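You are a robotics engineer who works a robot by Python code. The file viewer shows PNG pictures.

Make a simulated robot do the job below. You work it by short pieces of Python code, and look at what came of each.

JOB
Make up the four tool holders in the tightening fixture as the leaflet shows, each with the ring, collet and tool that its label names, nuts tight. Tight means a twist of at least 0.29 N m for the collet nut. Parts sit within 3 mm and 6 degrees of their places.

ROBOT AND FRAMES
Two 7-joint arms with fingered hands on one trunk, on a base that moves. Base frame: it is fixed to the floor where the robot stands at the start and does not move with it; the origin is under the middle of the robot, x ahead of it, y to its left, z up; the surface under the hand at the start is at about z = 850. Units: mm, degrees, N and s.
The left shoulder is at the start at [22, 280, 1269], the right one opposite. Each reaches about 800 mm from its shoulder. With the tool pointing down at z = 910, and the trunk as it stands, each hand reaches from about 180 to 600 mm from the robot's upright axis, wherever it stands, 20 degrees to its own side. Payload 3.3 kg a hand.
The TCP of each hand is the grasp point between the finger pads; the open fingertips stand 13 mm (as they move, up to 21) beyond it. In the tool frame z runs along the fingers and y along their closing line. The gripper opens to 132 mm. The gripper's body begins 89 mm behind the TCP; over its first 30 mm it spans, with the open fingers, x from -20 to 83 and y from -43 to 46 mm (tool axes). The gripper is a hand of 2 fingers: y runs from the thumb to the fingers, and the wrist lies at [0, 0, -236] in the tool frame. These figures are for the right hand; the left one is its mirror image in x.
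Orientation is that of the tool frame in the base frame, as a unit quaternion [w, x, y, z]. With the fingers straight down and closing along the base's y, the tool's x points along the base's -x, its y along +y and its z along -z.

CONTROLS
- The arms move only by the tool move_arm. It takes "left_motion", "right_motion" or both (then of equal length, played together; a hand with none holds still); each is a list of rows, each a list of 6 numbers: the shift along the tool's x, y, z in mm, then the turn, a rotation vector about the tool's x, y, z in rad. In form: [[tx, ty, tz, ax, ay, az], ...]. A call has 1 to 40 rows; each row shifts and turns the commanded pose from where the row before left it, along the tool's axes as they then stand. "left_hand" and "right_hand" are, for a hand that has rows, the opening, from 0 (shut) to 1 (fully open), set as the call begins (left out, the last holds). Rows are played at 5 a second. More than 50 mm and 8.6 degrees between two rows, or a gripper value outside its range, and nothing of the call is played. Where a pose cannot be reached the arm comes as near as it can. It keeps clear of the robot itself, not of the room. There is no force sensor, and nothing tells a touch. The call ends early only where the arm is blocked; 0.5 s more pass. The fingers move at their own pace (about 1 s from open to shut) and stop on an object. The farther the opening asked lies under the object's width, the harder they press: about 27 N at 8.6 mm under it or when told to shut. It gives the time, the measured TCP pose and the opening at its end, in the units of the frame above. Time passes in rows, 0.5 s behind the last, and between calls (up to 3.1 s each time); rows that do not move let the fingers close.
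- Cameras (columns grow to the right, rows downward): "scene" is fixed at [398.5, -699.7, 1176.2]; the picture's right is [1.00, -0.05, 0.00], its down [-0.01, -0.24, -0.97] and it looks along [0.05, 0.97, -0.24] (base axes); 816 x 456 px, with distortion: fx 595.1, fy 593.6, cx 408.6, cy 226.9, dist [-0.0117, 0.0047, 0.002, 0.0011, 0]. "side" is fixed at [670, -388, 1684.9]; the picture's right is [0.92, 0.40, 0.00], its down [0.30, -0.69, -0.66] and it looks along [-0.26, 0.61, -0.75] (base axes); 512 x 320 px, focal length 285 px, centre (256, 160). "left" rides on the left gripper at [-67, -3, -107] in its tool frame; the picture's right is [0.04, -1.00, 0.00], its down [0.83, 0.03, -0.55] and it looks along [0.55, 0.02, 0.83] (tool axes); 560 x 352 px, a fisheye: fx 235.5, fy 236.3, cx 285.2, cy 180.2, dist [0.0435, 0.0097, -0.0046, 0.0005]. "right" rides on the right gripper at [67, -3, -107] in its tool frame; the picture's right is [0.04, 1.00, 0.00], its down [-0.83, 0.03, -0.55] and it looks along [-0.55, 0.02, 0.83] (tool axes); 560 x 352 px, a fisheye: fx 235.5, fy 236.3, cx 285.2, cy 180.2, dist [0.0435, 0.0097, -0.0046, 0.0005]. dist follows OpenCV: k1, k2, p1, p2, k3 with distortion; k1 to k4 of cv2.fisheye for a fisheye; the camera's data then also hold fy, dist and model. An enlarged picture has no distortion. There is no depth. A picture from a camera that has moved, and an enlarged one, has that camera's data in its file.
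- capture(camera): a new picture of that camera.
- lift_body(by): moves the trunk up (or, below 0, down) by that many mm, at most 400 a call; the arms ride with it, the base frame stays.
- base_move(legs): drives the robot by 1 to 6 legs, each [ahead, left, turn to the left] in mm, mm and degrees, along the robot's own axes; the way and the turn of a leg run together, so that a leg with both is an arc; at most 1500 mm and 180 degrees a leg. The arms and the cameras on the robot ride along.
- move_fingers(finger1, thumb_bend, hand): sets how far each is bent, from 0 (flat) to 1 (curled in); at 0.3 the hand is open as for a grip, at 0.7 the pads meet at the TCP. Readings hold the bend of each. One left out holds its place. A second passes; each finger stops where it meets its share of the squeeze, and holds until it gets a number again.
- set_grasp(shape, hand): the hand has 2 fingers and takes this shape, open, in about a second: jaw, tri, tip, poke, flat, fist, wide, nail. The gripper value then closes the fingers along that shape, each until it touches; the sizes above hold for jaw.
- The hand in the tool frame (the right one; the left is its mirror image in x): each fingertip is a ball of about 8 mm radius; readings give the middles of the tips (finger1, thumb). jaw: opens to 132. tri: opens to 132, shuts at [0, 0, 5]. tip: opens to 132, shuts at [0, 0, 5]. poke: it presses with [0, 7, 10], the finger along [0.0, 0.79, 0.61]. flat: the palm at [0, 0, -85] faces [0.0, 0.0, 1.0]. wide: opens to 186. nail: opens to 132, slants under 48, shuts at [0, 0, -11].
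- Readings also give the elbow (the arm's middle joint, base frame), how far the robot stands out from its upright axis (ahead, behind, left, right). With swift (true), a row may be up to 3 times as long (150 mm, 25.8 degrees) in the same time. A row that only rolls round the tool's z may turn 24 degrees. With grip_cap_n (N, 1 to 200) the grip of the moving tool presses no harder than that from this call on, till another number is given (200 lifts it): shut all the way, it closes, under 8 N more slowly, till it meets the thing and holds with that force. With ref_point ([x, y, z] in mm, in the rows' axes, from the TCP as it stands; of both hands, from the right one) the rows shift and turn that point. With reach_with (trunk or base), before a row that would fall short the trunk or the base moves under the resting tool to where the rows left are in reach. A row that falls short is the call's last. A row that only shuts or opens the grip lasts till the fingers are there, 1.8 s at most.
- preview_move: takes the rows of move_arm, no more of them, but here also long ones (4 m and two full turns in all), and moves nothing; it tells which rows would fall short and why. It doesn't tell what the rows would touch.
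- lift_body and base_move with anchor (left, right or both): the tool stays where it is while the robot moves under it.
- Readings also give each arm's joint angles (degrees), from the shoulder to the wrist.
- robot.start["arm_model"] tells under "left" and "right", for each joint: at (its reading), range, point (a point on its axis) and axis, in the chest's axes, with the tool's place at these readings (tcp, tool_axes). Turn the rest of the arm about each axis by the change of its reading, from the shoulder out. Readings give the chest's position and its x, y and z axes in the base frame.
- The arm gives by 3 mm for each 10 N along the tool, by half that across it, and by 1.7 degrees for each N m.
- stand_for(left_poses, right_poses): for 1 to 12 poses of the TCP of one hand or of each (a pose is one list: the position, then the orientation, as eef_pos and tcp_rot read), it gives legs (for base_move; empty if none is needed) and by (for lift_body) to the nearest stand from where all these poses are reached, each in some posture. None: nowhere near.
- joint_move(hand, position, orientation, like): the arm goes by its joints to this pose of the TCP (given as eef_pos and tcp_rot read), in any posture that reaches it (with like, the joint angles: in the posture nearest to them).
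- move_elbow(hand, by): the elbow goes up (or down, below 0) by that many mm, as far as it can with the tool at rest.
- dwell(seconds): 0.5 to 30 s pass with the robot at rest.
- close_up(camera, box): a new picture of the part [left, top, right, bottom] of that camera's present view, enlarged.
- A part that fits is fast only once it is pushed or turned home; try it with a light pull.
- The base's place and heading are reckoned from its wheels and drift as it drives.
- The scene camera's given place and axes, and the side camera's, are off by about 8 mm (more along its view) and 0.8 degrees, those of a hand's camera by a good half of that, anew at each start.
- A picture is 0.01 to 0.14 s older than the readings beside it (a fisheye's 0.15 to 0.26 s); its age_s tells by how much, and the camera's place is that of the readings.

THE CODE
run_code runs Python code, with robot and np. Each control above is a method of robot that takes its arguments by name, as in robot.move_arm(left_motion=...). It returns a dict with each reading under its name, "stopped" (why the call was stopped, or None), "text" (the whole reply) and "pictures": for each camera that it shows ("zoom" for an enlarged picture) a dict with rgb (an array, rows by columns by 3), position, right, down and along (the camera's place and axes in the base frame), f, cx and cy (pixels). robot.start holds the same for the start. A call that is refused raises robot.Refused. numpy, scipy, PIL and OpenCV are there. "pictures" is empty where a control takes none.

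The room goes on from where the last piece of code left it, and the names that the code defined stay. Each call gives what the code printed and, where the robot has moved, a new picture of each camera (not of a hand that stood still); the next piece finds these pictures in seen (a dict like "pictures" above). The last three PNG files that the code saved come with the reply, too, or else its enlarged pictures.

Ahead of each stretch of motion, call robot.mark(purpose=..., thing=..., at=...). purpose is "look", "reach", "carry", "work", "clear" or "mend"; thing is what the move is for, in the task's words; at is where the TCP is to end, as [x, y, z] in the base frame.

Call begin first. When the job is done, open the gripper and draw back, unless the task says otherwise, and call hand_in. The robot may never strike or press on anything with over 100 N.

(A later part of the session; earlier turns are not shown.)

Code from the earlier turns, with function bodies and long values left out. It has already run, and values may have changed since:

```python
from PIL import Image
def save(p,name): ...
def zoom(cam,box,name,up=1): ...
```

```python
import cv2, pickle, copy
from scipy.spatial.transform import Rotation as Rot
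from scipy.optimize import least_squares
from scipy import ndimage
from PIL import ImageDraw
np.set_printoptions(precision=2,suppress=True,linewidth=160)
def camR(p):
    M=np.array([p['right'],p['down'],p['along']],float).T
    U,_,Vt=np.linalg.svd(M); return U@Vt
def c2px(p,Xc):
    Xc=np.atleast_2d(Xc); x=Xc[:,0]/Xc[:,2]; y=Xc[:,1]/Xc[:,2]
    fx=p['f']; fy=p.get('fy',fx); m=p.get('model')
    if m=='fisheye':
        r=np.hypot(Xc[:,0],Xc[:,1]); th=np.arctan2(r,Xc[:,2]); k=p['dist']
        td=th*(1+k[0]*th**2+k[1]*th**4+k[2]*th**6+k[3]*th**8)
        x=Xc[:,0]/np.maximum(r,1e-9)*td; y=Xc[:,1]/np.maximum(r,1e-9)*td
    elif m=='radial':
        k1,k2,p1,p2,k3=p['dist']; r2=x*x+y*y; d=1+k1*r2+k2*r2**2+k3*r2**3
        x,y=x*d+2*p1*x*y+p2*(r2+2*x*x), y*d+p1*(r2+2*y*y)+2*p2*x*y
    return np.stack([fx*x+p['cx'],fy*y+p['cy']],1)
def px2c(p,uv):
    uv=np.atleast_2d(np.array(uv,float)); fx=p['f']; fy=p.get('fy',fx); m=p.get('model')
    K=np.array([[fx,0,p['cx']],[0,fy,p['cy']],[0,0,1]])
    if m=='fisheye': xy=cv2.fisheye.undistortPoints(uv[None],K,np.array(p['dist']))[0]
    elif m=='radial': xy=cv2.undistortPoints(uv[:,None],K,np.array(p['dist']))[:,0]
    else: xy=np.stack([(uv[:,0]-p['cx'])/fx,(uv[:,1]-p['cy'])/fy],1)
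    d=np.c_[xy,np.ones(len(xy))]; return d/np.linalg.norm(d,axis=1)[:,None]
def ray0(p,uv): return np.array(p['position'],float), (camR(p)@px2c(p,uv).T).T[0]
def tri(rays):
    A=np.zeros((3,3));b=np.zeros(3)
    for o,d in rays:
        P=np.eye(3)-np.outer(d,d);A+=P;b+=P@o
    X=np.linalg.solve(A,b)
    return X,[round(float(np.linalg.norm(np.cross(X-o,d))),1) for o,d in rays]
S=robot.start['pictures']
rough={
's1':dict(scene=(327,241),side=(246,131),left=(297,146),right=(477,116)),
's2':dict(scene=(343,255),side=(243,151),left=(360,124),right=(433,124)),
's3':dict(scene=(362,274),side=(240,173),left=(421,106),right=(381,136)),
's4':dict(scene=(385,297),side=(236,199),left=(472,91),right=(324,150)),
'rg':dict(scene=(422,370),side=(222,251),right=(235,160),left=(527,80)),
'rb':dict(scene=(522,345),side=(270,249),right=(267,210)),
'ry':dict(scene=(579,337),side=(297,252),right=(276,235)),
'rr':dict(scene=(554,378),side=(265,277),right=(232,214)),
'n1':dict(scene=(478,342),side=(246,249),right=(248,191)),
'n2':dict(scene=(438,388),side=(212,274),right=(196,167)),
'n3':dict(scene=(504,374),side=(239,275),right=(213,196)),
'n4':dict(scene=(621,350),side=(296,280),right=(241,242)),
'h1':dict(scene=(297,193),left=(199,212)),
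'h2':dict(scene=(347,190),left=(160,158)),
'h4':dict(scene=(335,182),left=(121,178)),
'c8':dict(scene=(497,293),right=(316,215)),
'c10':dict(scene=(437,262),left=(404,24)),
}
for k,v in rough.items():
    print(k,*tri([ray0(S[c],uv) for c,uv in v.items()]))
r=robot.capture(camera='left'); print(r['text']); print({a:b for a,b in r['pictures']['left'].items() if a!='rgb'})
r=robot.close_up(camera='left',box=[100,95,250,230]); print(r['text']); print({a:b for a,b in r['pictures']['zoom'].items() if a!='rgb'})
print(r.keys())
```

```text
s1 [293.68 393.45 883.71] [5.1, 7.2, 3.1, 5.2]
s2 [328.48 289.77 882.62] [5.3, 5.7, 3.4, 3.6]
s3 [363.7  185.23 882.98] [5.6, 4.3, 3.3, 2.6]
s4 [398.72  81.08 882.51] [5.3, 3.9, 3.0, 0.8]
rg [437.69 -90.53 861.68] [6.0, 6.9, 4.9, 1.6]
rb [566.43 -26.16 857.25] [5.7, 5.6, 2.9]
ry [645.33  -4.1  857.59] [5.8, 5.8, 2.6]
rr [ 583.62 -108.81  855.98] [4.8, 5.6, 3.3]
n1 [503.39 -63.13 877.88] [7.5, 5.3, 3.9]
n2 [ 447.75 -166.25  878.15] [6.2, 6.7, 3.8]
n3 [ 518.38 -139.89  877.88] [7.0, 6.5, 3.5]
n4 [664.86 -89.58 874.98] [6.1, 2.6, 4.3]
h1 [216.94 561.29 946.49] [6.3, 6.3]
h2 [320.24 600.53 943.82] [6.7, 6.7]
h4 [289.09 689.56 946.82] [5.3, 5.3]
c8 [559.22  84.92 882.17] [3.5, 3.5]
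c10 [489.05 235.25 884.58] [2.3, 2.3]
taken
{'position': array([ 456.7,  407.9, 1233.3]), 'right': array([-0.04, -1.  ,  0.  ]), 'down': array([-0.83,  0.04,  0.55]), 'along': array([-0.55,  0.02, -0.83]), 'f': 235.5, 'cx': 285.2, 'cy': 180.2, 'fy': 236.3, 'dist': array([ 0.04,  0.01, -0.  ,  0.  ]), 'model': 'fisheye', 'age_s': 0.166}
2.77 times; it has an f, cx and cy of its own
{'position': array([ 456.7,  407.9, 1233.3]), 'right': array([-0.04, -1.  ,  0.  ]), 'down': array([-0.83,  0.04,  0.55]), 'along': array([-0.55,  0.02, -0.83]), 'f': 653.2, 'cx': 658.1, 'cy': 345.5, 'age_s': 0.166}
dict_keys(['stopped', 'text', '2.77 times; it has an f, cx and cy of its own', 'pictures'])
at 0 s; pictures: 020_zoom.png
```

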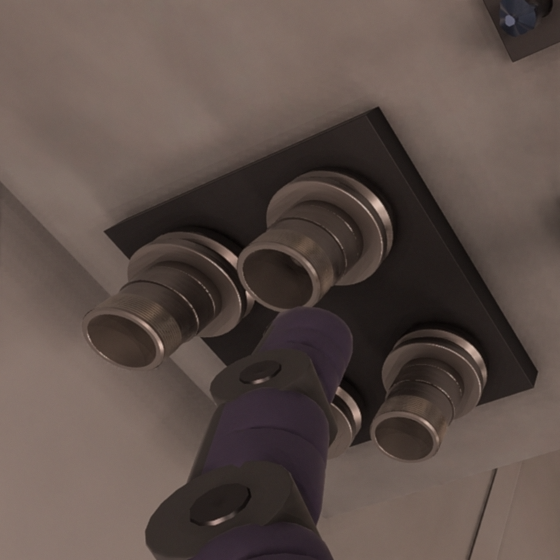

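```python
CORR={c:np.zeros(6) for c in ['scene','side','left','right']}
def pose(p,cam=None,corr=None):
    cam=cam or p['cam']; c=CORR[cam] if corr is None else corr
    R=camR(p); o=np.array(p['position'],float)+R@c[3:]; R=R@Rot.from_rotvec(np.radians(c[:3])).as_matrix()
    j=p.get('jit')
    if j is not None: o=o+R@j[3:]; R=R@Rot.from_rotvec(np.radians(j[:3])).as_matrix()
    return o,R
def proj(p,X,corr=None):
    o,R=pose(p,corr=corr); return c2px(p,(np.atleast_2d(X)-o)@R)
def ray(p,uv):
    o,R=pose(p); return o,(R@px2c(p,uv).T).T[0]
def onz(p,uv,z):
    o,d=ray(p,uv); return o+d*(z-o[2])/d[2]
for c in S: S[c]['cam']=c
names=list(rough); X0=np.array([tri([ray0(S[c],uv) for c,uv in rough[k].items()])[0] for k in names])
cams=['scene','side','left','right']
PRI={'scene':np.array([.5,.5,.5,5,5,8]),'side':np.array([.5,.5,.5,5,5,8]),'left':np.array([.3,.3,.3,3,3,4]),'right':np.array([.3,.3,.3,3,3,4])}
def f(x):
    C=dict(zip(cams,x[:24].reshape(4,6))); X=x[24:].reshape(-1,3); r=[]
    for k,Xi in zip(names,X):
        for c,uv in rough[k].items(): r+=list((proj(S[c],Xi,C[c])[0]-uv)/1.0)
    for c in cams: r+=list(C[c]/PRI[c])
    ix=names.index
    for g in (['s1','s2','s3','s4'],['rg','rb','ry','rr'],['n1','n2','n3','n4'],['h1','h2','h4'],['c8','c10']):
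        z=np.array([X[ix(k),2] for k in g]); r+=list((z-z.mean())/0.3)
    return np.array(r)
s=least_squares(f,np.r_[np.zeros(24),X0.ravel()],loss='soft_l1')
for c,v in zip(cams,s.x[:24].reshape(4,6)): CORR[c]=v; print(c,v)
P0=dict(zip(names,s.x[24:].reshape(-1,3)))
for k in P0: print(k,P0[k])
def zp(cam,box):
    p=robot.close_up(camera=cam,box=[float(b) for b in box])['pictures']['zoom']; p['cam']=cam; return p
def cap(cam):
    p=robot.capture(camera=cam)['pictures'][cam]; p['cam']=cam; return p
def zat(base,X,half):
    # zoom about the world point X, half size in px of the plain picture
    u,v=proj(base,X)[0]; H,W=base['rgb'].shape[:2]
    hx,hy=(half,half) if np.isscalar(half) else half
    return zp(base['cam'],[max(0,u-hx),max(0,v-hy),min(W,u+hx),min(H,v+hy)])
def ortho(p,c,ang,size,z,res=0.25):
    a=np.radians(ang); U=np.array([np.cos(a),np.sin(a),0]); V=np.array([-np.sin(a),np.cos(a),0])
    nw,nh=int(size[0]/res),int(size[1]/res)
    jj,ii=np.meshgrid((np.arange(nw)-(nw-1)/2)*res,(np.arange(nh)-(nh-1)/2)*res)
    X=np.array([c[0],c[1],z])-jj[...,None]*V-ii[...,None]*U
    uv=proj(p,X.reshape(-1,3)).reshape(nh,nw,2).astype(np.float32)
    return cv2.remap(p['rgb'],uv[...,0],uv[...,1],cv2.INTER_CUBIC)
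ims=[]
for c in cams:
    p=zat(S[c],[346,237,865],{'scene':(95,60),'side':(50,60),'left':(135,80),'right':(120,80)}[c])
    ims.append(ortho(p,[340,235],18.6,(500,170),863,0.5))
save(np.vstack(ims),'a.png')
```

```text
scene [ 0.28 -0.13 -0.38 -4.36  2.09 -1.02]
side [-0.02  0.18 -0.35  2.21 -0.02  2.73]
left [ 0.04 -0.01  0.03  0.6  -1.87  1.28]
right [ -0.09  -0.06  -0.17   0.37   1.14 -11.12]
s1 [292.44 395.52 883.26]
s2 [327.84 292.7  883.24]
s3 [363.22 187.84 883.24]
s4 [398.66  83.42 883.24]
rg [438.74 -89.1  859.66]
rb [567.46 -24.89 859.57]
ry [646.51  -2.38 859.57]
rr [ 583.91 -108.75  859.54]
n1 [505.21 -62.17 880.31]
n2 [ 448.93 -166.74  880.28]
n3 [ 520.18 -139.87  880.29]
n4 [665.27 -88.42 880.3 ]
h1 [212.68 561.63 946.23]
h2 [316.96 598.83 946.22]
h4 [285.08 690.46 946.25]
c8 [555.73  85.2  887.35]
c10 [486.46 237.34 887.35]
at 0 s; pictures: a.png
```

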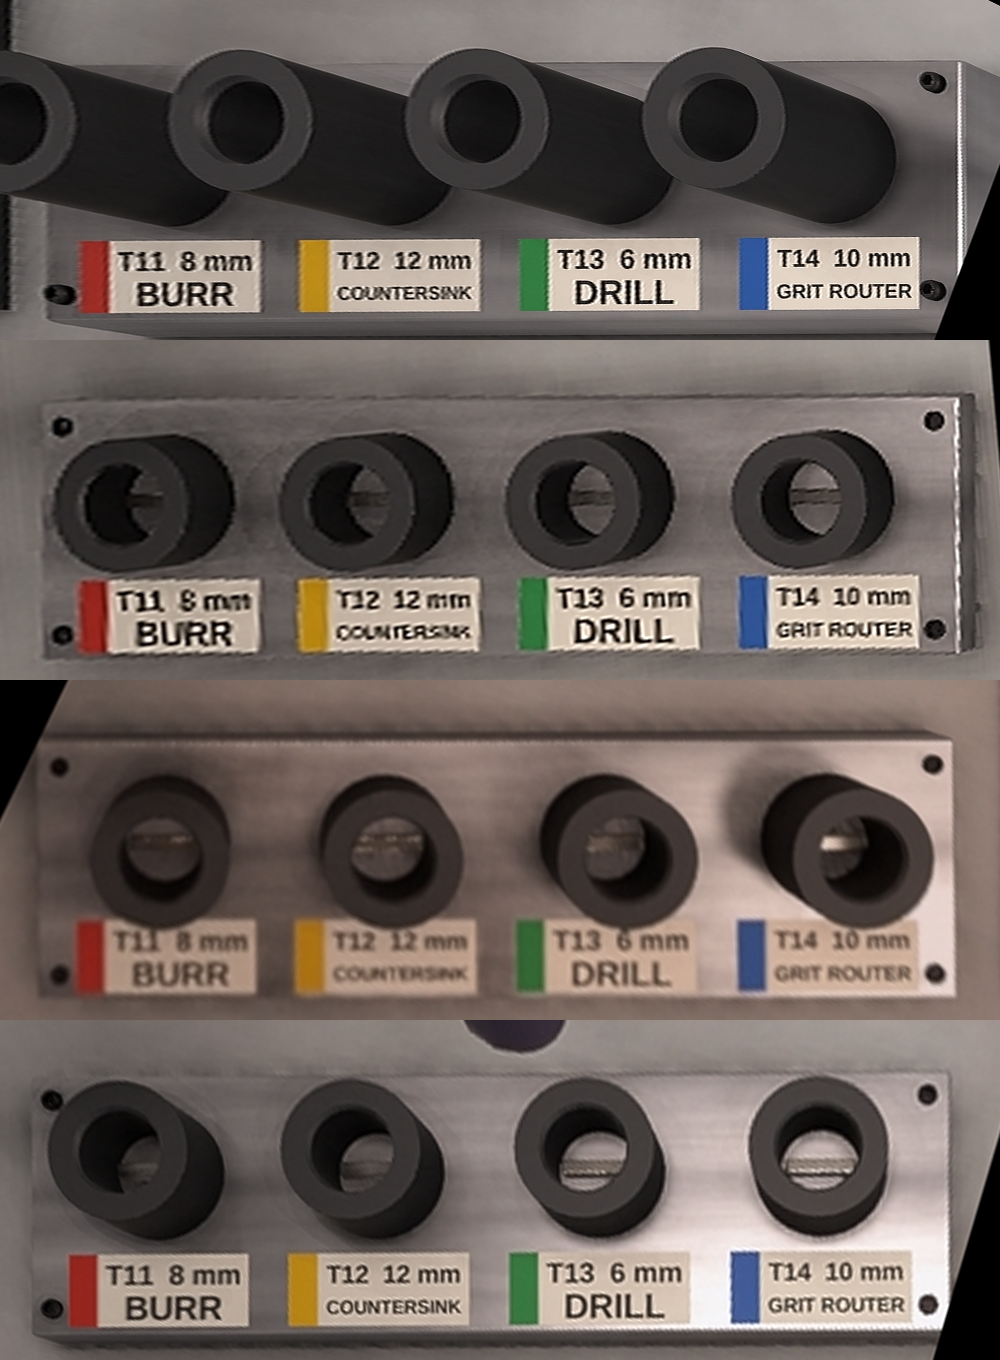

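```python
def vplane(p,c,w,z0,z1,res=0.15,grid=10,label=True):
    o,R=pose(p); d=np.array([c[0]-o[0],c[1]-o[1],0.]); d/=np.linalg.norm(d); rt=np.array([d[1],-d[0],0])
    nw,nh=int(w/res),int((z1-z0)/res)
    jj,ii=np.meshgrid((np.arange(nw)-(nw-1)/2)*res,z1-np.arange(nh)*res)
    X=np.array([c[0],c[1],0])+jj[...,None]*rt+ii[...,None]*np.array([0,0,1.])
    uv=proj(p,X.reshape(-1,3)).reshape(nh,nw,2).astype(np.float32)
    im=cv2.remap(p['rgb'],uv[...,0],uv[...,1],cv2.INTER_CUBIC)
    im=(255*(im/255.)**0.7).astype(np.uint8)
    if grid:
        I=Image.fromarray(im); D=ImageDraw.Draw(I)
        for z in range(int(np.ceil(z0/grid))*grid,int(z1)+1,grid):
            y=(z1-z)/res; D.line([0,y,10,y],fill=(255,255,0)); D.text((12,y-5),str(z),fill=(255,255,0))
            for s_ in np.arange(-(w//2//grid)*grid,w/2,grid):
                x=s_/res+(nw-1)/2; col=(0,255,255) if s_==0 else (255,60,60)
                D.line([x-2,y,x+2,y],fill=col); D.line([x,y-2,x,y+2],fill=col)
        im=np.array(I)
    return im
def hcat(ims):
    h=max(i.shape[0] for i in ims); return np.hstack([np.pad(i,((h-i.shape[0],0),(0,3),(0,0))) for i in ims])
def vcat(ims):
    w=max(i.shape[1] for i in ims); return np.vstack([np.pad(i,((0,3),(0,w-i.shape[1]),(0,0))) for i in ims])
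sc=S['scene']
def vp(base,c,w,z0,z1,res=0.15,half=(68,38),grid=10):
    p=zat(base,[c[0],c[1],(z0+z1)/2],half); return vplane(p,c,w,z0,z1,res,grid)
save(hcat([vp(sc,P0['h1'],80,850,960),vp(sc,P0['s4'],80,840,900),vp(sc,P0['c8'],50,840,900)]),'a.png')
save(hcat([vp(sc,P0['n4'],70,835,895),vp(sc,P0['ry'],70,835,895)]),'b.png')
T0={}
for k,v in {'t12':dict(scene=(397.2,201),left=(234.5,69)),'t10':dict(scene=(407.7,203),left=(275,55)),'t8':dict(scene=(417.5,209),left=(315,39)),'t6':dict(scene=(428,211),left=(360,27))}.items():
    T0[k],e=tri([ray(S[c],uv) for c,uv in v.items()]); print(k,T0[k],e)
save(hcat([vp(sc,T0[k],40,850,970) for k in T0]),'c.png')
```

```text
t12 [426.61 468.44 944.85] [0.9, 0.9]
t10 [442.64 419.22 950.77] [1.9, 1.9]
t8 [459.16 373.65 948.36] [1.5, 1.5]
t6 [474.47 323.88 955.03] [1.7, 1.7]
at 0 s; pictures: a.png, b.png, c.png
```

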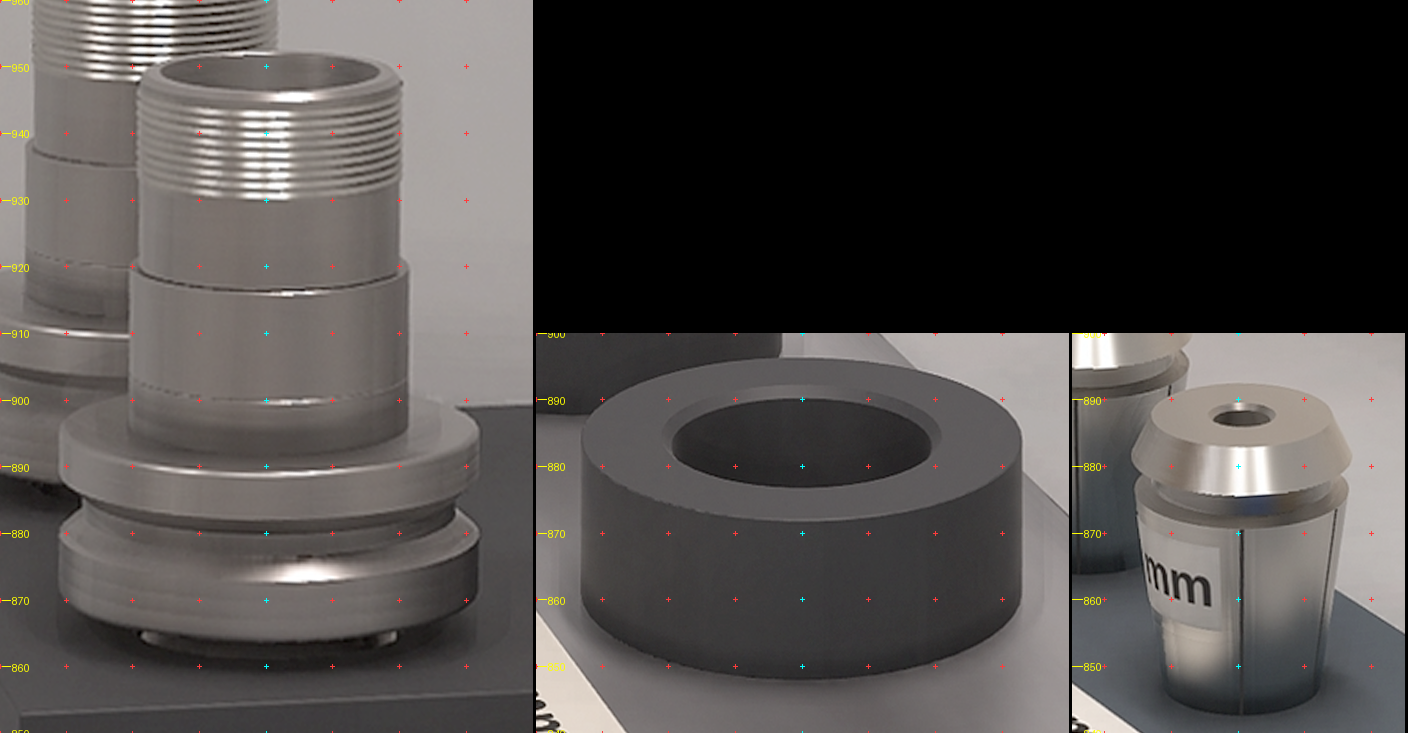

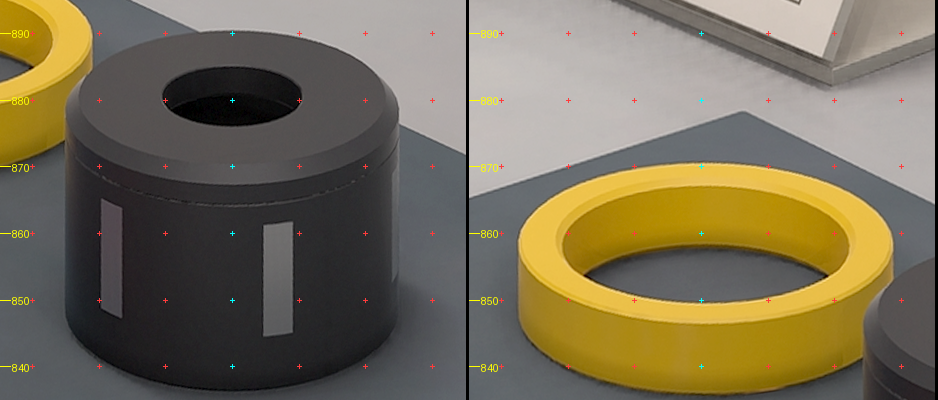

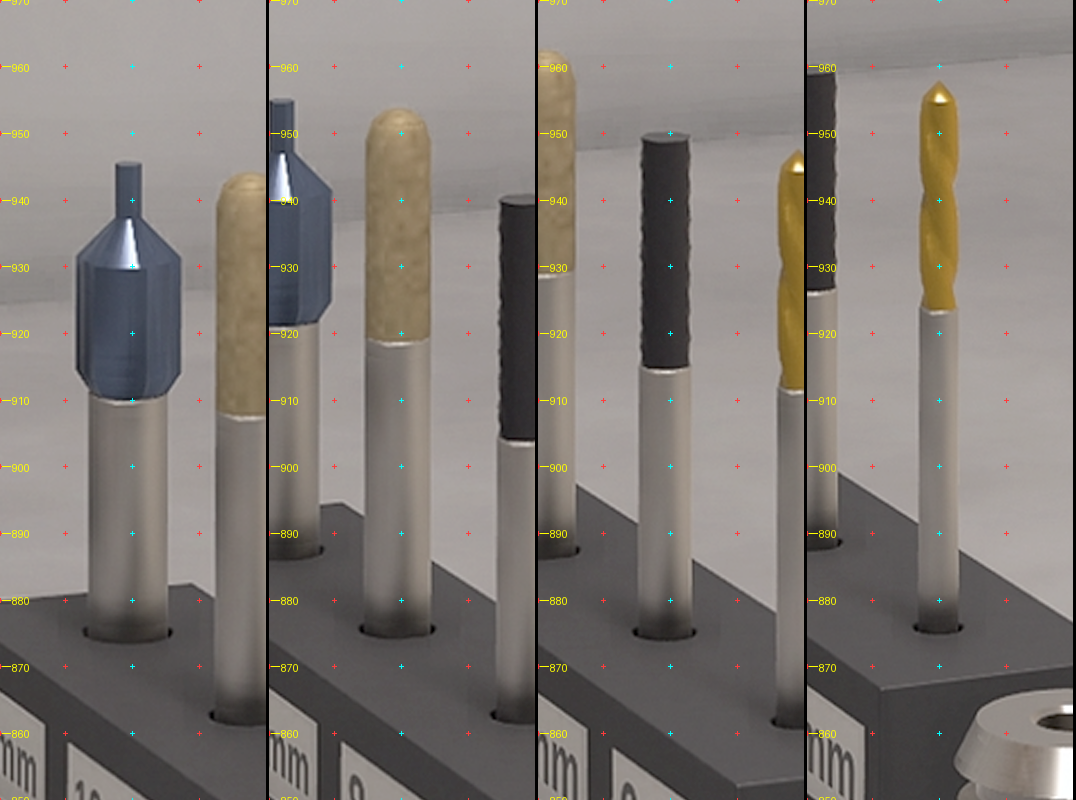

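```python
Q={}; QP={}   # parameters and their priors
def setq(k,v,sig=None):
    Q[k]=float(v)
    if sig is not None: QP[k]=(float(v),sig)
setq('fx',345.5);setq('fy',239.9);setq('fa',18.8);setq('zp',860.5);setq('zs',884);setq('Rs',33,0.3);setq('pitch',110,0.01)
setq('lu0',-41.5);setq('lu1',-77);setq('lv',45,1);setq('lw',14.3,1);setq('lvo',0,0.2)
setq('zm',848);setq('hr',10.5,1);setq('Rr',28,0.3);setq('ri',21.5,0.5);setq('hn',32.5,1);setq('Rn',25,0.05);setq('rn',10.5,0.5)
setq('zh',949);setq('Rf',31.5,0.05);setq('hc',40,0.3);setq('Rc',13.2,.5)
for k in ['rg','rb','ry','rr','n1','n2','n3','n4','h1','h2','h4','c8','c10']: setq(k+'x',P0[k][0]);setq(k+'y',P0[k][1])
setq('h3x',P0['h1'][0]+P0['h4'][0]-P0['h2'][0]);setq('h3y',P0['h1'][1]+P0['h4'][1]-P0['h2'][1])
for k,uv in {'c12':(464,269.5),'c6':(481,279.5)}.items():
    X=onz(sc,uv,888); setq(k+'x',X[0]); setq(k+'y',X[1]); print(k,X)
for k in T0: setq(k+'x',T0[k][0]); setq(k+'y',T0[k][1])
def FX(q,u,v,z):
    a=np.radians(q['fa']); u,v,z=np.broadcast_arrays(u,v,z)
    return np.stack([q['fx']+u*np.cos(a)-v*np.sin(a),q['fy']+u*np.sin(a)+v*np.cos(a),z],-1)
def sock(q,i): return FX(q,0.,(1.5-i)*q['pitch'],q['zs'])
def cen(q,k):
    if k[0]=='s': return sock(q,int(k[1])-1)[:2]
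    return np.array([q[k+'x'],q[k+'y']])
# primitives: function (q,o,t)->points ; t in 0..1
def circ(k,rf,zf,a0=-180,a1=180):
    # angle 0 = toward the camera
    def g(q,o,t):
        c=cen(q,k); b=np.arctan2(o[1]-c[1],o[0]-c[0])+np.radians(a0+(a1-a0)*t); r=rf(q)
        return np.stack([c[0]+r*np.cos(b),c[1]+r*np.sin(b),np.full(len(t),zf(q))],1)
    return g
def sil(k,rf,z0,z1,side):
    def g(q,o,t):
        c=cen(q,k); d=np.hypot(o[0]-c[0],o[1]-c[1]); r=rf(q); b=np.arctan2(o[1]-c[1],o[0]-c[0])+side*np.arccos(min(r/d,1))
        return np.stack([np.full(len(t),c[0]+r*np.cos(b)),np.full(len(t),c[1]+r*np.sin(b)),z0(q)+(z1(q)-z0(q))*t],1)
    return g
def lab(i,which):
    def g(q,o,t):
        v0=(1.5-i)*q['pitch']+q['lvo']; t=0.12+0.76*t; u=q['lu0']+(q['lu1']-q['lu0'])*t
        if which==0: return FX(q,u,v0+q['lv'],q['zp'])
        if which==1: return FX(q,u,v0+q['lv']-q['lw'],q['zp'])
        if which==2: return FX(q,u,v0-q['lv'],q['zp'])
        if which==3: return FX(q,q['lu0'],v0+q['lv']-q['lw']*t,q['zp'])
        if which==4: return FX(q,q['lu1'],v0+q['lv']-q['lw']*t,q['zp'])
    return g
def K(v): return lambda q:v
def G(k,add=0,k2=None): return (lambda q:q[k]+add) if k2 is None else (lambda q:q[k]+q[k2]+add)
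def prims(k):
    L=[]
    if k[0]=='s':
        L+=[(circ(k,G('Rs'),G('zs'),100,260),16),(circ(k,G('Rs'),G('zp'),-75,75),14)]
        L+=[(sil(k,G('Rs'),G('zp',3),G('zs',-3),s),5) for s in (1,-1)]
    elif k[0]=='L': L+=[(lab(int(k[1])-1,w),6 if w<3 else 4) for w in range(5)]
    elif k[0]=='r':
        L+=[(circ(k,G('Rr',-.2),G('zm',-.2,'hr'),100,260),14),(circ(k,G('Rr',-.2),G('zm',.2),-80,80),14)]
    elif k[0]=='n':
        L+=[(circ(k,G('Rn',-.3),G('zm',.3),-75,75),12),(circ(k,G('rn'),G('zm',0,'hn')),16)]
        L+=[(sil(k,G('Rn'),G('zm',3),G('zm',27),s),6) for s in (1,-1)]
    elif k[0]=='h':
        L+=[(sil(k,K(21),G('zh',-50),G('zh',-31),s),5) for s in (1,-1)]
        L+=[(sil(k,K(19.6),G('zh',-27),G('zh',-17),s),4) for s in (1,-1)]
        L+=[(circ(k,G('rh'),G('zh')),20)]
        L+=[(sil(k,G('Rf'),G('zh',-78),G('zh',-71),s),3) for s in (1,-1)]
    elif k[0]=='c':
        L+=[(circ(k,G('Rc'),G('zm',0,'hc')),20)]
    elif k[0]=='t':
        r=int(k[1:])/2
        L+=[(sil(k,K(r),G('zm',38),G('zm',60),s),8) for s in (1,-1)]
    return L
setq('rh',16.5,.5)
def kcen(k):
    if k[0]=='L': return FX(Q,-59,(2.5-int(k[1]))*110,Q['zp']),50
    z,r={'s':(872,42),'r':(853,36),'n':(865,38),'h':(910,58),'c':(870,30),'t':(900,50)}[k[0]]
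    return np.r_[cen(Q,k),z],r
def zobj(base,X,r):
    o,_=pose(base); d=X-o; d/=np.linalg.norm(d); a=np.cross(d,[0,0,1.]); a/=np.linalg.norm(a); b=np.cross(d,a)
    uv=proj(base,np.array([X+r*(a*np.cos(t)+b*np.sin(t)) for t in np.linspace(0,6.28,12)])); H,W=base['rgb'].shape[:2]
    lo=np.maximum(uv.min(0),0); hi=np.minimum(uv.max(0),[W,H])
    if (hi-lo).min()<8: return None
    p=zp(base['cam'],[lo[0],lo[1],hi[0],hi[1]]); p['vid']=base.get('vid'); 
    if 'jit' in base: p['jit']=base['jit']
    return p
def edges(p,g,n,wmm,q=None,thr=4):
    q=q or Q; o,R=pose(p); t=np.linspace(0,1,n); X=g(q,o,t); uv=proj(p,X); uv2=proj(p,g(q,o,t+1e-3))
    tg=uv2-uv; tg/=np.maximum(np.linalg.norm(tg,axis=1)[:,None],1e-12); nr=np.c_[tg[:,1],-tg[:,0]]
    sc_=p['f']/np.mean((X-o)@R[:,2]); w=max(wmm*sc_,2.5)
    if 'sm' not in p: p['sm']=cv2.GaussianBlur(np.sqrt(p['rgb'].astype(np.float32)/255)*255,(0,0),1.0)
    s=np.arange(-w,w+.01,.25); H,W=p['rgb'].shape[:2]; acc=0
    for d in (-2,0,2):
        pts=(uv[:,None]+s[None,:,None]*nr[:,None]+d*tg[:,None]).astype(np.float32)
        acc=acc+cv2.remap(p['sm'],pts[...,0],pts[...,1],cv2.INTER_CUBIC)/3
    gr=np.linalg.norm(ndimage.gaussian_filter1d(acc,2,axis=1,order=1,mode='nearest'),axis=2)*4
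    i=gr.argmax(1); ok=(i>1)&(i<len(s)-2)&(gr.max(1)>thr)&(uv[:,0]>w+2)&(uv[:,1]>w+2)&(uv[:,0]<W-w-2)&(uv[:,1]<H-w-2)
    return dict(p=p,g=g,t=t[ok],n=nr[ok],m=(uv+s[i][:,None]*nr)[ok],sc=sc_)
ZO=[]
vis={'scene':'s1 s2 s3 s4 L1 L2 L3 L4 rg rb ry rr n1 n2 n3 n4 h1 h2 h3 h4 c10 c12 c6 c8 t12 t10 t8 t6',
 'side':'s1 s2 s3 s4 L1 L2 L3 L4 rg rb ry rr n1 n2 n3 n4 h1 h2 h3 c10 c12 c6 c8',
 'left':'s1 s2 s3 s4 L1 L2 L3 L4 rg h1 h2 h4 c10 c12',
 'right':'s1 s2 s3 s4 L1 L2 L3 L4 rg rb ry rr n1 n2 n3 n4 h1 h2 c12 c6 c8 t12 t10 t8'}
for c in cams:
    S[c]['vid']=c+'0'
    for k in vis[c].split():
        p=zobj(S[c],*kcen(k))
        if p is not None: ZO.append((k,p))
def collect(ZO,w):
    E=[]
    for k,p in ZO:
        for g,n in prims(k):
            e=edges(p,g,n,w); e['k']=k
            if len(e['t'])>1: E.append(e)
    return E
def eres(e,q,corr=None):
    p=e['p']; o,R=pose(p,corr=corr); uv=c2px(p,(e['g'](q,o,e['t'])-o)@R)
    return ((uv-e['m'])*e['n']).sum(1)/e['sc']
print(len(ZO))
```

```text
c12 [524.08 193.46 888.  ]
c6 [542.94 143.58 888.  ]
89
at 0 s; pictures: 120_zoom.png, 121_zoom.png, 122_zoom.png
```

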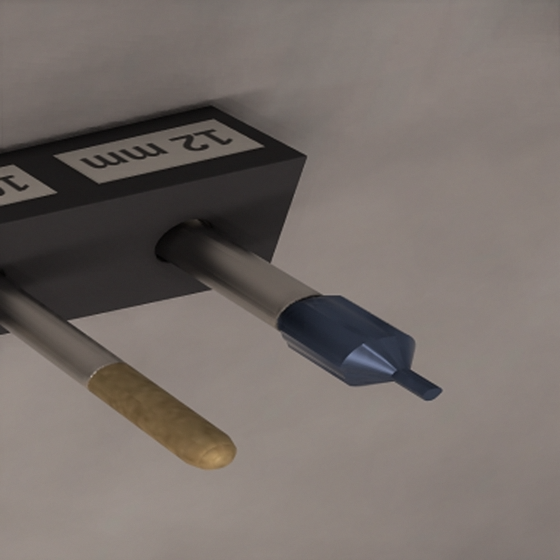

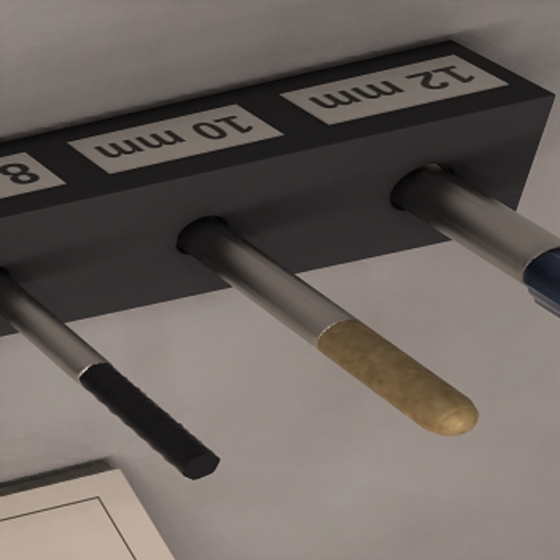

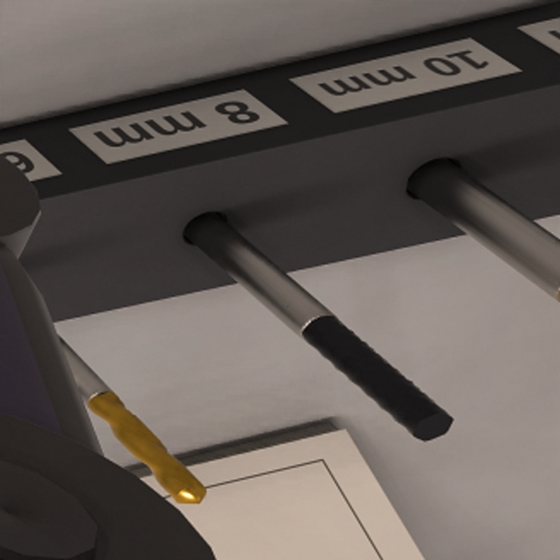

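```python
import time
JIT={}
class Track(dict):
    def __init__(s,d): super().__init__(d); s.used=set()
    def __getitem__(s,k): s.used.add(k); return super().__getitem__(k)
_Rc={}
def camR(p):
    if '_R' not in p:
        M=np.array([p['right'],p['down'],p['along']],float).T
        U,_,Vt=np.linalg.svd(M); p['_R']=U@Vt
    return p['_R']
def rv(v):
    return cv2.Rodrigues(np.radians(np.asarray(v,float)))[0]
def pose(p,cam=None,corr=None):
    c=CORR[cam or p['cam']] if corr is None else corr
    j=JIT.get(p.get('vid'))
    if j is not None: c=c+j
    R=camR(p); return np.array(p['position'],float)+R@c[3:], R@rv(c[:3])
JS=np.array([.08,.08,.08,.4,.4,.4])
def solve(E,keys,camkeys=(),vids=(),it=4,sig=0.25,verbose=False):
    idx={k:i for i,k in enumerate(keys)}; n=len(keys); ci={c:n+6*i for i,c in enumerate(camkeys)}; n+=6*len(camkeys)
    vi={v:n+6*i for i,v in enumerate(vids)}; n+=6*len(vids)
    for v in vids: JIT.setdefault(v,np.zeros(6))
    for _ in range(it):
        Hs=np.eye(n)*1e-4; b=np.zeros(n); allr=[]
        for e in E:
            q=Track(Q); r=eres(e,q); cols=[];J=[]; q2=dict(Q)
            for k in q.used:
                if k in idx:
                    q2[k]=Q[k]+1e-3; J.append((eres(e,q2)-r)/1e-3); cols.append(idx[k]); q2[k]=Q[k]
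            c=e['p']['cam']; v=e['p'].get('vid')
            if c in ci or v in vi:
                Jc=[(eres(e,Q,CORR[c]+1e-3*np.eye(6)[a])-r)/1e-3 for a in range(6)]
                if c in ci: J+=Jc; cols+=list(range(ci[c],ci[c]+6))
                if v in vi: J+=Jc; cols+=list(range(vi[v],vi[v]+6))
            allr.append(r)
            if not cols: continue
            J=np.array(J).T; sg=np.hypot(sig*0.6,0.35/e['sc']); w=1/(1+(r/sg/1.5)**2)/sg**2/3
            Hs[np.ix_(cols,cols)]+=J.T@(w[:,None]*J); b[cols]-=J.T@(w*r)
        for k,i in idx.items():
            if k in QP: Hs[i,i]+=1/QP[k][1]**2; b[i]-=(Q[k]-QP[k][0])/QP[k][1]**2
        for c,i in ci.items():
            for a in range(6): Hs[i+a,i+a]+=1/PRI[c][a]**2; b[i+a]-=CORR[c][a]/PRI[c][a]**2
        for v,i in vi.items():
            for a in range(6): Hs[i+a,i+a]+=1/JS[a]**2; b[i+a]-=JIT[v][a]/JS[a]**2
        d=np.linalg.solve(Hs,b)
        for k,i in idx.items(): Q[k]+=d[i]
        for c,i in ci.items(): CORR[c]=CORR[c]+d[i:i+6]
        for v,i in vi.items(): JIT[v]=JIT[v]+d[i:i+6]
    r=np.concatenate(allr); sd=np.sqrt(np.diag(np.linalg.inv(Hs)))
    if verbose: print('n',len(r),'median',np.median(abs(r)).round(3))
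    return {k:sd[i] for k,i in idx.items()}
t0=time.time()
for w,sg in ((5,3),(3.5,1.5),(2.5,.8),(1.5,.4),(1.0,.25)):
    E=collect(ZO,w); sd=solve(E,list(Q),cams,it=3,sig=sg,verbose=True)
print(time.time()-t0)
print({k:round(v,2) for k,v in Q.items()}); print(CORR)
def overlay(k,p,size=220,pr=None):
    im=(255*(p['rgb']/255.)**0.7).astype(np.uint8).copy(); o,R=pose(p); al=[]
    for g,n in (pr or prims(k)):
        uv=proj(p,g(Q,o,np.linspace(0,1,n*2))); al.append(uv)
    al=np.vstack(al); c=(al.min(0)+al.max(0))/2; h=(al.max(0)-al.min(0)).max()/2*1.15; s=size/(2*h)
    M=np.array([[s,0,size/2-s*c[0]],[0,s,size/2-s*c[1]]]); im=cv2.warpAffine(im,M,(size,size),flags=cv2.INTER_CUBIC)
    for u in al@M[:,:2].T+M[:,2]: cv2.circle(im,(int(u[0]*16),int(u[1]*16)),12,(255,0,255),-1,cv2.LINE_AA,4)
    cv2.putText(im,k+' '+p['cam'],(2,12),0,.4,(0,255,0)); return im
def grid(ims,n): return vcat([hcat(ims[i:i+n]) for i in range(0,len(ims),n)])
save(grid([overlay(k,p,190) for k,p in ZO if k in ('s1','L4','rg','n2','h1','h2','c12','t10')],7),'a.png')
```

```text
n 2754 median 0.528
n 2743 median 0.171
n 2728 median 0.09
n 2706 median 0.067
n 2685 median 0.061
13.983322858810425
{'fx': np.float64(347.98), 'fy': np.float64(242.68), 'fa': np.float64(18.88), 'zp': np.float64(862.02), 'zs': np.float64(884.61), 'Rs': np.float64(32.93), 'pitch': np.float64(110.0), 'lu0': np.float64(-40.05), 'lu1': np.float64(-75.97), 'lv': np.float64(44.98), 'lw': np.float64(14.35), 'lvo': np.float64(-0.04), 'zm': np.float64(848.67), 'hr': np.float64(11.12), 'Rr': np.float64(27.98), 'ri': np.float64(21.5), 'hn': np.float64(32.06), 'Rn': np.float64(24.95), 'rn': np.float64(10.44), 'zh': np.float64(948.54), 'Rf': np.float64(31.43), 'hc': np.float64(40.06), 'Rc': np.float64(13.49), 'rgx': np.float64(442.03),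 'rgy': np.float64(-87.48), 'rbx': np.float64(571.01), 'rby': np.float64(-19.84), 'ryx': np.float64(649.12), 'ryy': np.float64(0.88), 'rrx': np.float64(586.02), 'rry': np.float64(-105.71), 'n1x': np.float64(507.89), 'n1y': np.float64(-58.92), 'n2x': np.float64(452.7), 'n2y': np.float64(-164.74), 'n3x': np.float64(522.84), 'n3y': np.float64(-136.24), 'n4x': np.float64(667.3), 'n4y': np.float64(-84.08), 'h1x': np.float64(215.7), 'h1y': np.float64(567.22), 'h2x': np.float64(319.93), 'h2y': np.float64(602.99), 'h4x': np.float64(287.61), 'h4y': np.float64(697.55), 'c8x': np.float64(558.13), 'c8y': np.float64(86.22), 'c10x': np.float64(488.69), 'c10y': np.float64(239.44), 'h3x': np.float64(183.53), 'h3y': np.float64(661.8), 'c12x': np.float64(526.98), 'c12y': np.float64(198.09), 'c6x': np.float64(545.14), 'c6y': np.float64(143.63), 't12x': np.float64(428.44), 't12y': np.float64(470.87), 't10x': np.float64(444.6), 't10y': np.float64(423.49), 't8x': np.float64(460.75), 't8y': np.float64(376.22), 't6x': np.float64(479.92), 't6y': np.float64(368.61), 'rh': np.float64(16.37)}
{'scene': array([ 0.35, -0.12, -0.48, -2.04,  2.68,  4.66]), 'side': array([ 0.12,  0.52, -0.5 , -0.58, -0.35,  7.08]), 'left': array([ 0.39, -0.42, -0.21, -0.66, -2.87, -0.8 ]), 'right': array([-0.09,  0.26, -0.05, -1.54,  0.36, -5.9 ])}
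at 0 s; pictures: a.png
```

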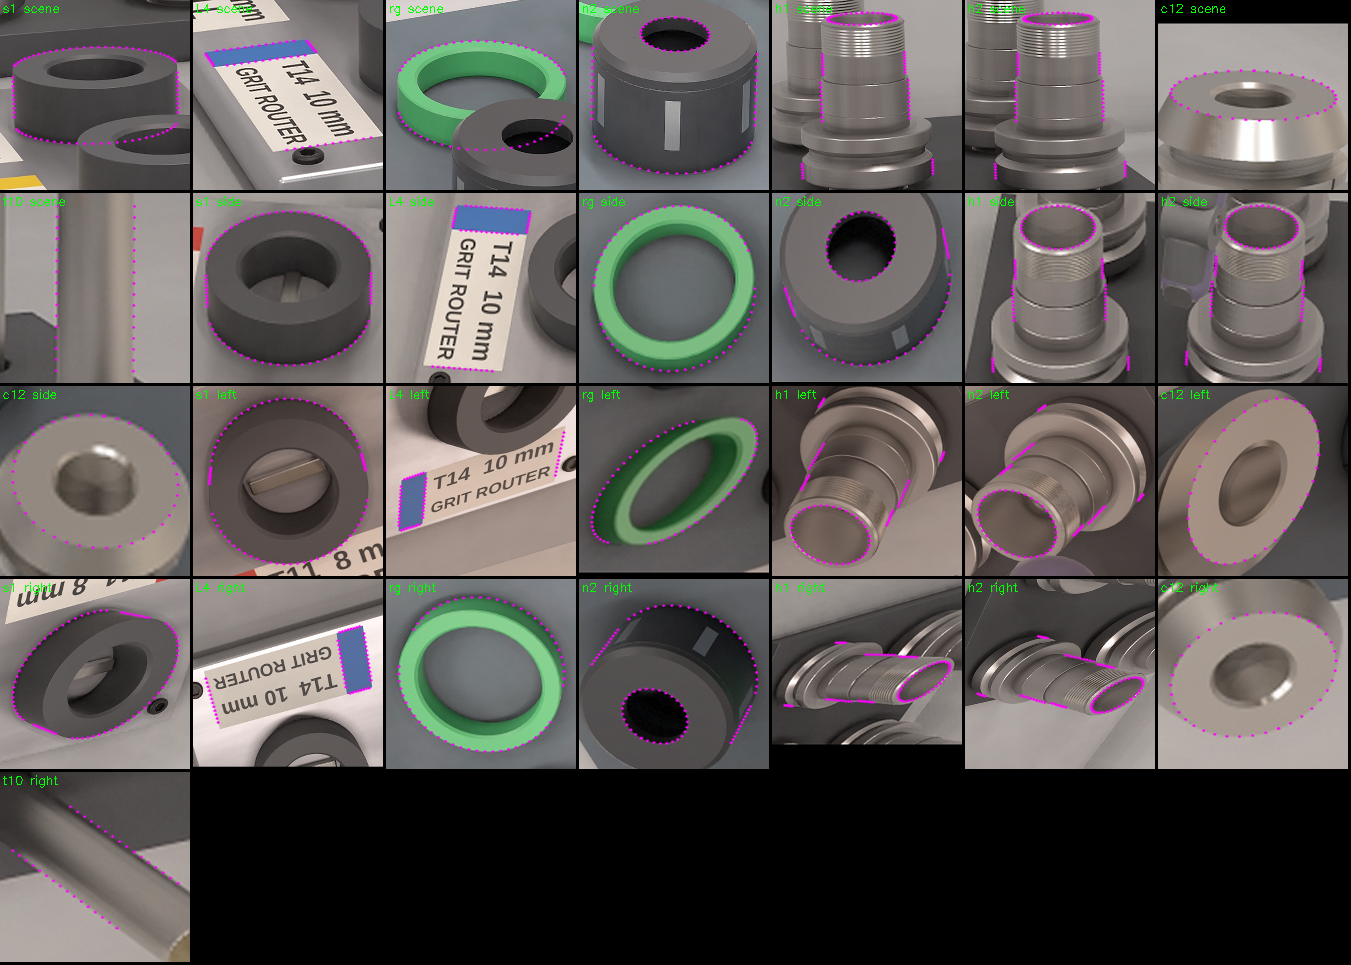

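```python
Q['t6x'],Q['t6y']=2*Q['t8x']-Q['t10x'],2*Q['t8y']-Q['t10y']
ST=dict(robot.start)
def q2R(q): return Rot.from_quat([q[1],q[2],q[3],q[0]]).as_matrix()
def R2q(R):
    x,y,z,w=Rot.from_matrix(R).as_quat(); return [float(w),float(x),float(y),float(z)]
def tcp(h): return np.array(ST[h+'_eef_pos'],float),q2R(ST[h+'_tcp_rot'])
def tips(h):
    P,R=tcp(h); return [P+R@np.array(t) for t in ST[h+'_fingertips']]
def ball(X,r):
    def g(q,o,t):
        d=X-o; D=np.linalg.norm(d); d=d/D; a=np.cross(d,[0,0.01,1.]); a/=np.linalg.norm(a); b=np.cross(d,a)
        return X+r*D/np.sqrt(D*D-r*r)*(np.cos(t*2*np.pi)[:,None]*a+np.sin(t*2*np.pi)[:,None]*b)
    return g
ims=[]
for c,hs in (('scene',['left','right']),('side',['left','right']),('left',['left']),('right',['right'])):
    for h in hs:
        for X in tips(h):
            p=zobj(S[c],X,30); ims.append(overlay(h,p,220,[(ball(X,8),12),(ball(X,22),2)]))
save(grid(ims,6),'a.png')
save(hcat([zp('scene',[330,0,440,130])['rgb'][:,200:620],zp('scene',[230,0,330,130])['rgb'][:,200:620],zp('side',[130,70,210,180])['rgb']]),'b.png')
for h in ('left','right'):
    P,R=tcp(h); print(h,R.T@(S[h]['position']-P),Rot.from_matrix(R.T@camR(S[h])).as_rotvec(degrees=True))
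```

```text
left [ -63.71   -2.01 -106.27] [-26.85  25.62 -84.88]
right [  68.4   -0.6 -105.2] [-26.63 -25.55  84.89]
at 0 s; pictures: a.png, b.png
```

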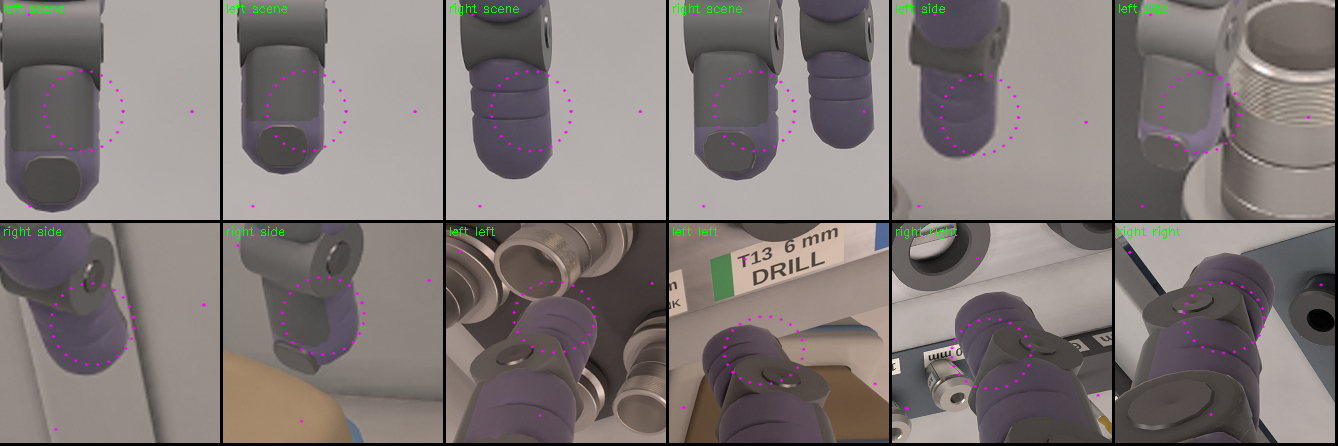

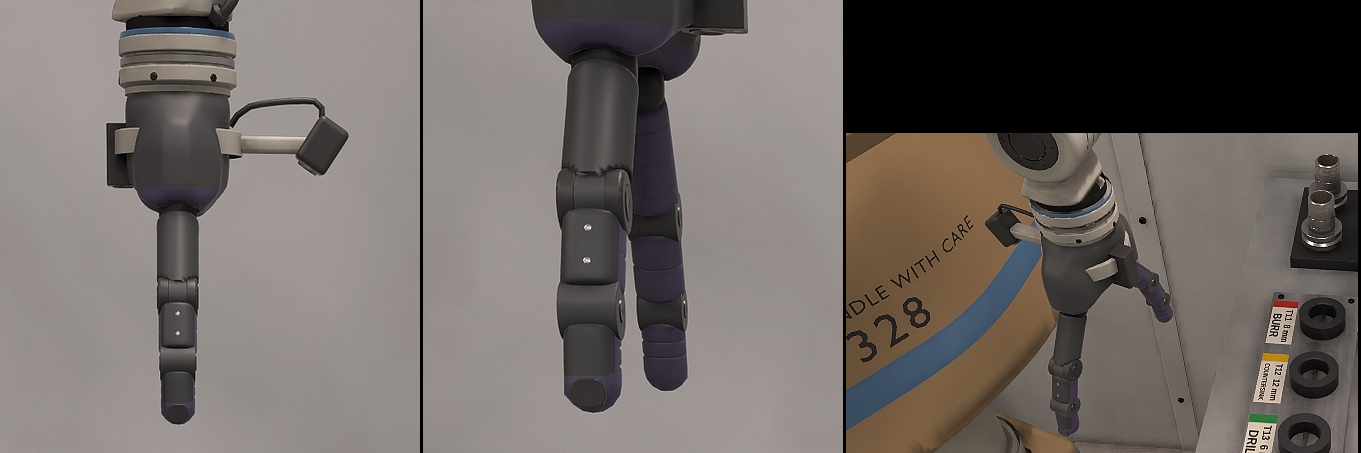

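```python
setq('rb',8.3,0.5)
def tiparc(X,dirn,span=80):
    def g(q,o,t):
        r=q['rb']; d=X-o; D=np.linalg.norm(d); d=d/D; a=dirn-d*(d@dirn); a/=np.linalg.norm(a); b=np.cross(d,a); an=np.radians((2*t-1)*span)
        return X+r*D/np.sqrt(D*D-r*r)*(np.cos(an)[:,None]*a+np.sin(an)[:,None]*b)
    return g
TIPS={}
_prims0=prims
def prims(k):
    if k in TIPS: return [(tiparc(*TIPS[k]),16)]
    return _prims0(k)
ZT=[]
for h in ('left','right'):
    P,R=tcp(h)
    for i,t in enumerate(([0,73.6,5],[0,-74.5,5])):
        k='F%s%d'%(h[0],i); TIPS[k]=(P+R@np.array(t),R[:,2])
        for c in ('scene','side',h):
            ZT.append((k,zobj(S[c],TIPS[k][0],30)))
Qb=dict(Q); CORRb=copy.deepcopy(CORR)
def shiftworld(d):
    d=np.array(d,float)
    for k in Q:
        if k.endswith('x'): Q[k]+=d[0]
        elif k.endswith('y') and k!='ry': Q[k]+=d[1]
        elif k in('zp','zs','zm','zh'): Q[k]+=d[2]
    for c in cams: CORR[c][3:]+=camR(S[c]).T@d
shiftworld([4.5,0,4])
QP['t6y']=(Q['t6y'],1.0)
Eo=collect(ZO,1.0)
for w,sg in ((3,1.0),(2,.5),(1.2,.25)):
    E=collect(ZT,w); sd=solve(Eo+E,list(Q),cams,it=3,sig=sg,verbose=True)
def showq(ks=None): print({k:round(float(v),2) for k,v in Q.items() if ks is None or k in ks})
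showq(); print(CORR)
for e in E: print(e['k'],e['p']['cam'],np.median(eres(e,Q)).round(2),np.std(eres(e,Q)).round(2),end='; ')
save(grid([overlay(k,p,200,[(tiparc(*TIPS[k],180),12),(ball(TIPS[k][0],15),1)]) for k,p in ZT],6),'a.png')
```

```text
n 2875 median 0.091
n 2875 median 0.083
n 2861 median 0.077
{'fx': 352.85, 'fy': 240.6, 'fa': 18.75, 'zp': 866.05, 'zs': 888.59, 'Rs': 32.94, 'pitch': 110.0, 'lu0': -40.07, 'lu1': -76.0, 'lv': 44.97, 'lw': 14.35, 'lvo': -0.04, 'zm': 852.71, 'hr': 11.07, 'Rr': 28.02, 'ri': 21.5, 'hn': 32.12, 'Rn': 24.96, 'rn': 10.44, 'zh': 952.42, 'Rf': 31.44, 'hc': 39.94, 'Rc': 13.5, 'rgx': 446.21, 'rgy': -89.87, 'rbx': 575.42, 'rby': -22.48, 'ryx': 653.62, 'ryy': -1.95, 'rrx': 590.26, 'rry': -108.43, 'n1x': 512.17, 'n1y': -61.43, 'n2x': 456.7, 'n2y': -167.19, 'n3x': 526.97, 'n3y': -138.84, 'n4x': 671.64, 'n4y': -86.99, 'h1x': 221.29, 'h1y': 565.41, 'h2x': 325.63, 'h2y': 600.9, 'h4x': 293.54, 'h4y': 695.4, 'c8x': 562.78, 'c8y': 83.74, 'c10x': 493.57, 'c10y': 237.15, 'h3x': 189.33, 'h3y': 660.05, 'c12x': 531.79, 'c12y': 195.7, 'c6x': 549.9, 'c6y': 141.18, 't12x': 433.89, 't12y': 468.74, 't10x': 449.95, 't10y': 421.34, 't8x': 466.0, 't8y': 374.0, 't6x': 482.15, 't6y': 328.99, 'rh': 16.36, 'rb': 8.5}
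{'scene': array([ 0.31, -0.  , -0.42,  0.92, -1.45,  1.06]), 'side': array([ 0.05,  0.57, -0.39,  2.04, -1.23,  0.78]), 'left': array([ 0.34, -0.45, -0.09,  1.13, -5.51, -6.99]), 'right': array([-0.06,  0.15,  0.03, -3.23,  6.42, -7.1 ])}
Fl0 scene 0.03 0.87; Fl0 side 0.6 0.3; Fl0 left 0.51 0.45; Fl1 scene 0.27 0.19; Fl1 side -0.59 0.43; Fl1 left 0.3 0.48; Fr0 scene -0.39 0.44; Fr0 side -0.3 0.4; Fr0 right 0.02 0.13; Fr1 scene -0.28 0.19; Fr1 side -0.15 0.39; Fr1 right -0.12 0.29;
at 0 s; pictures: a.png
```

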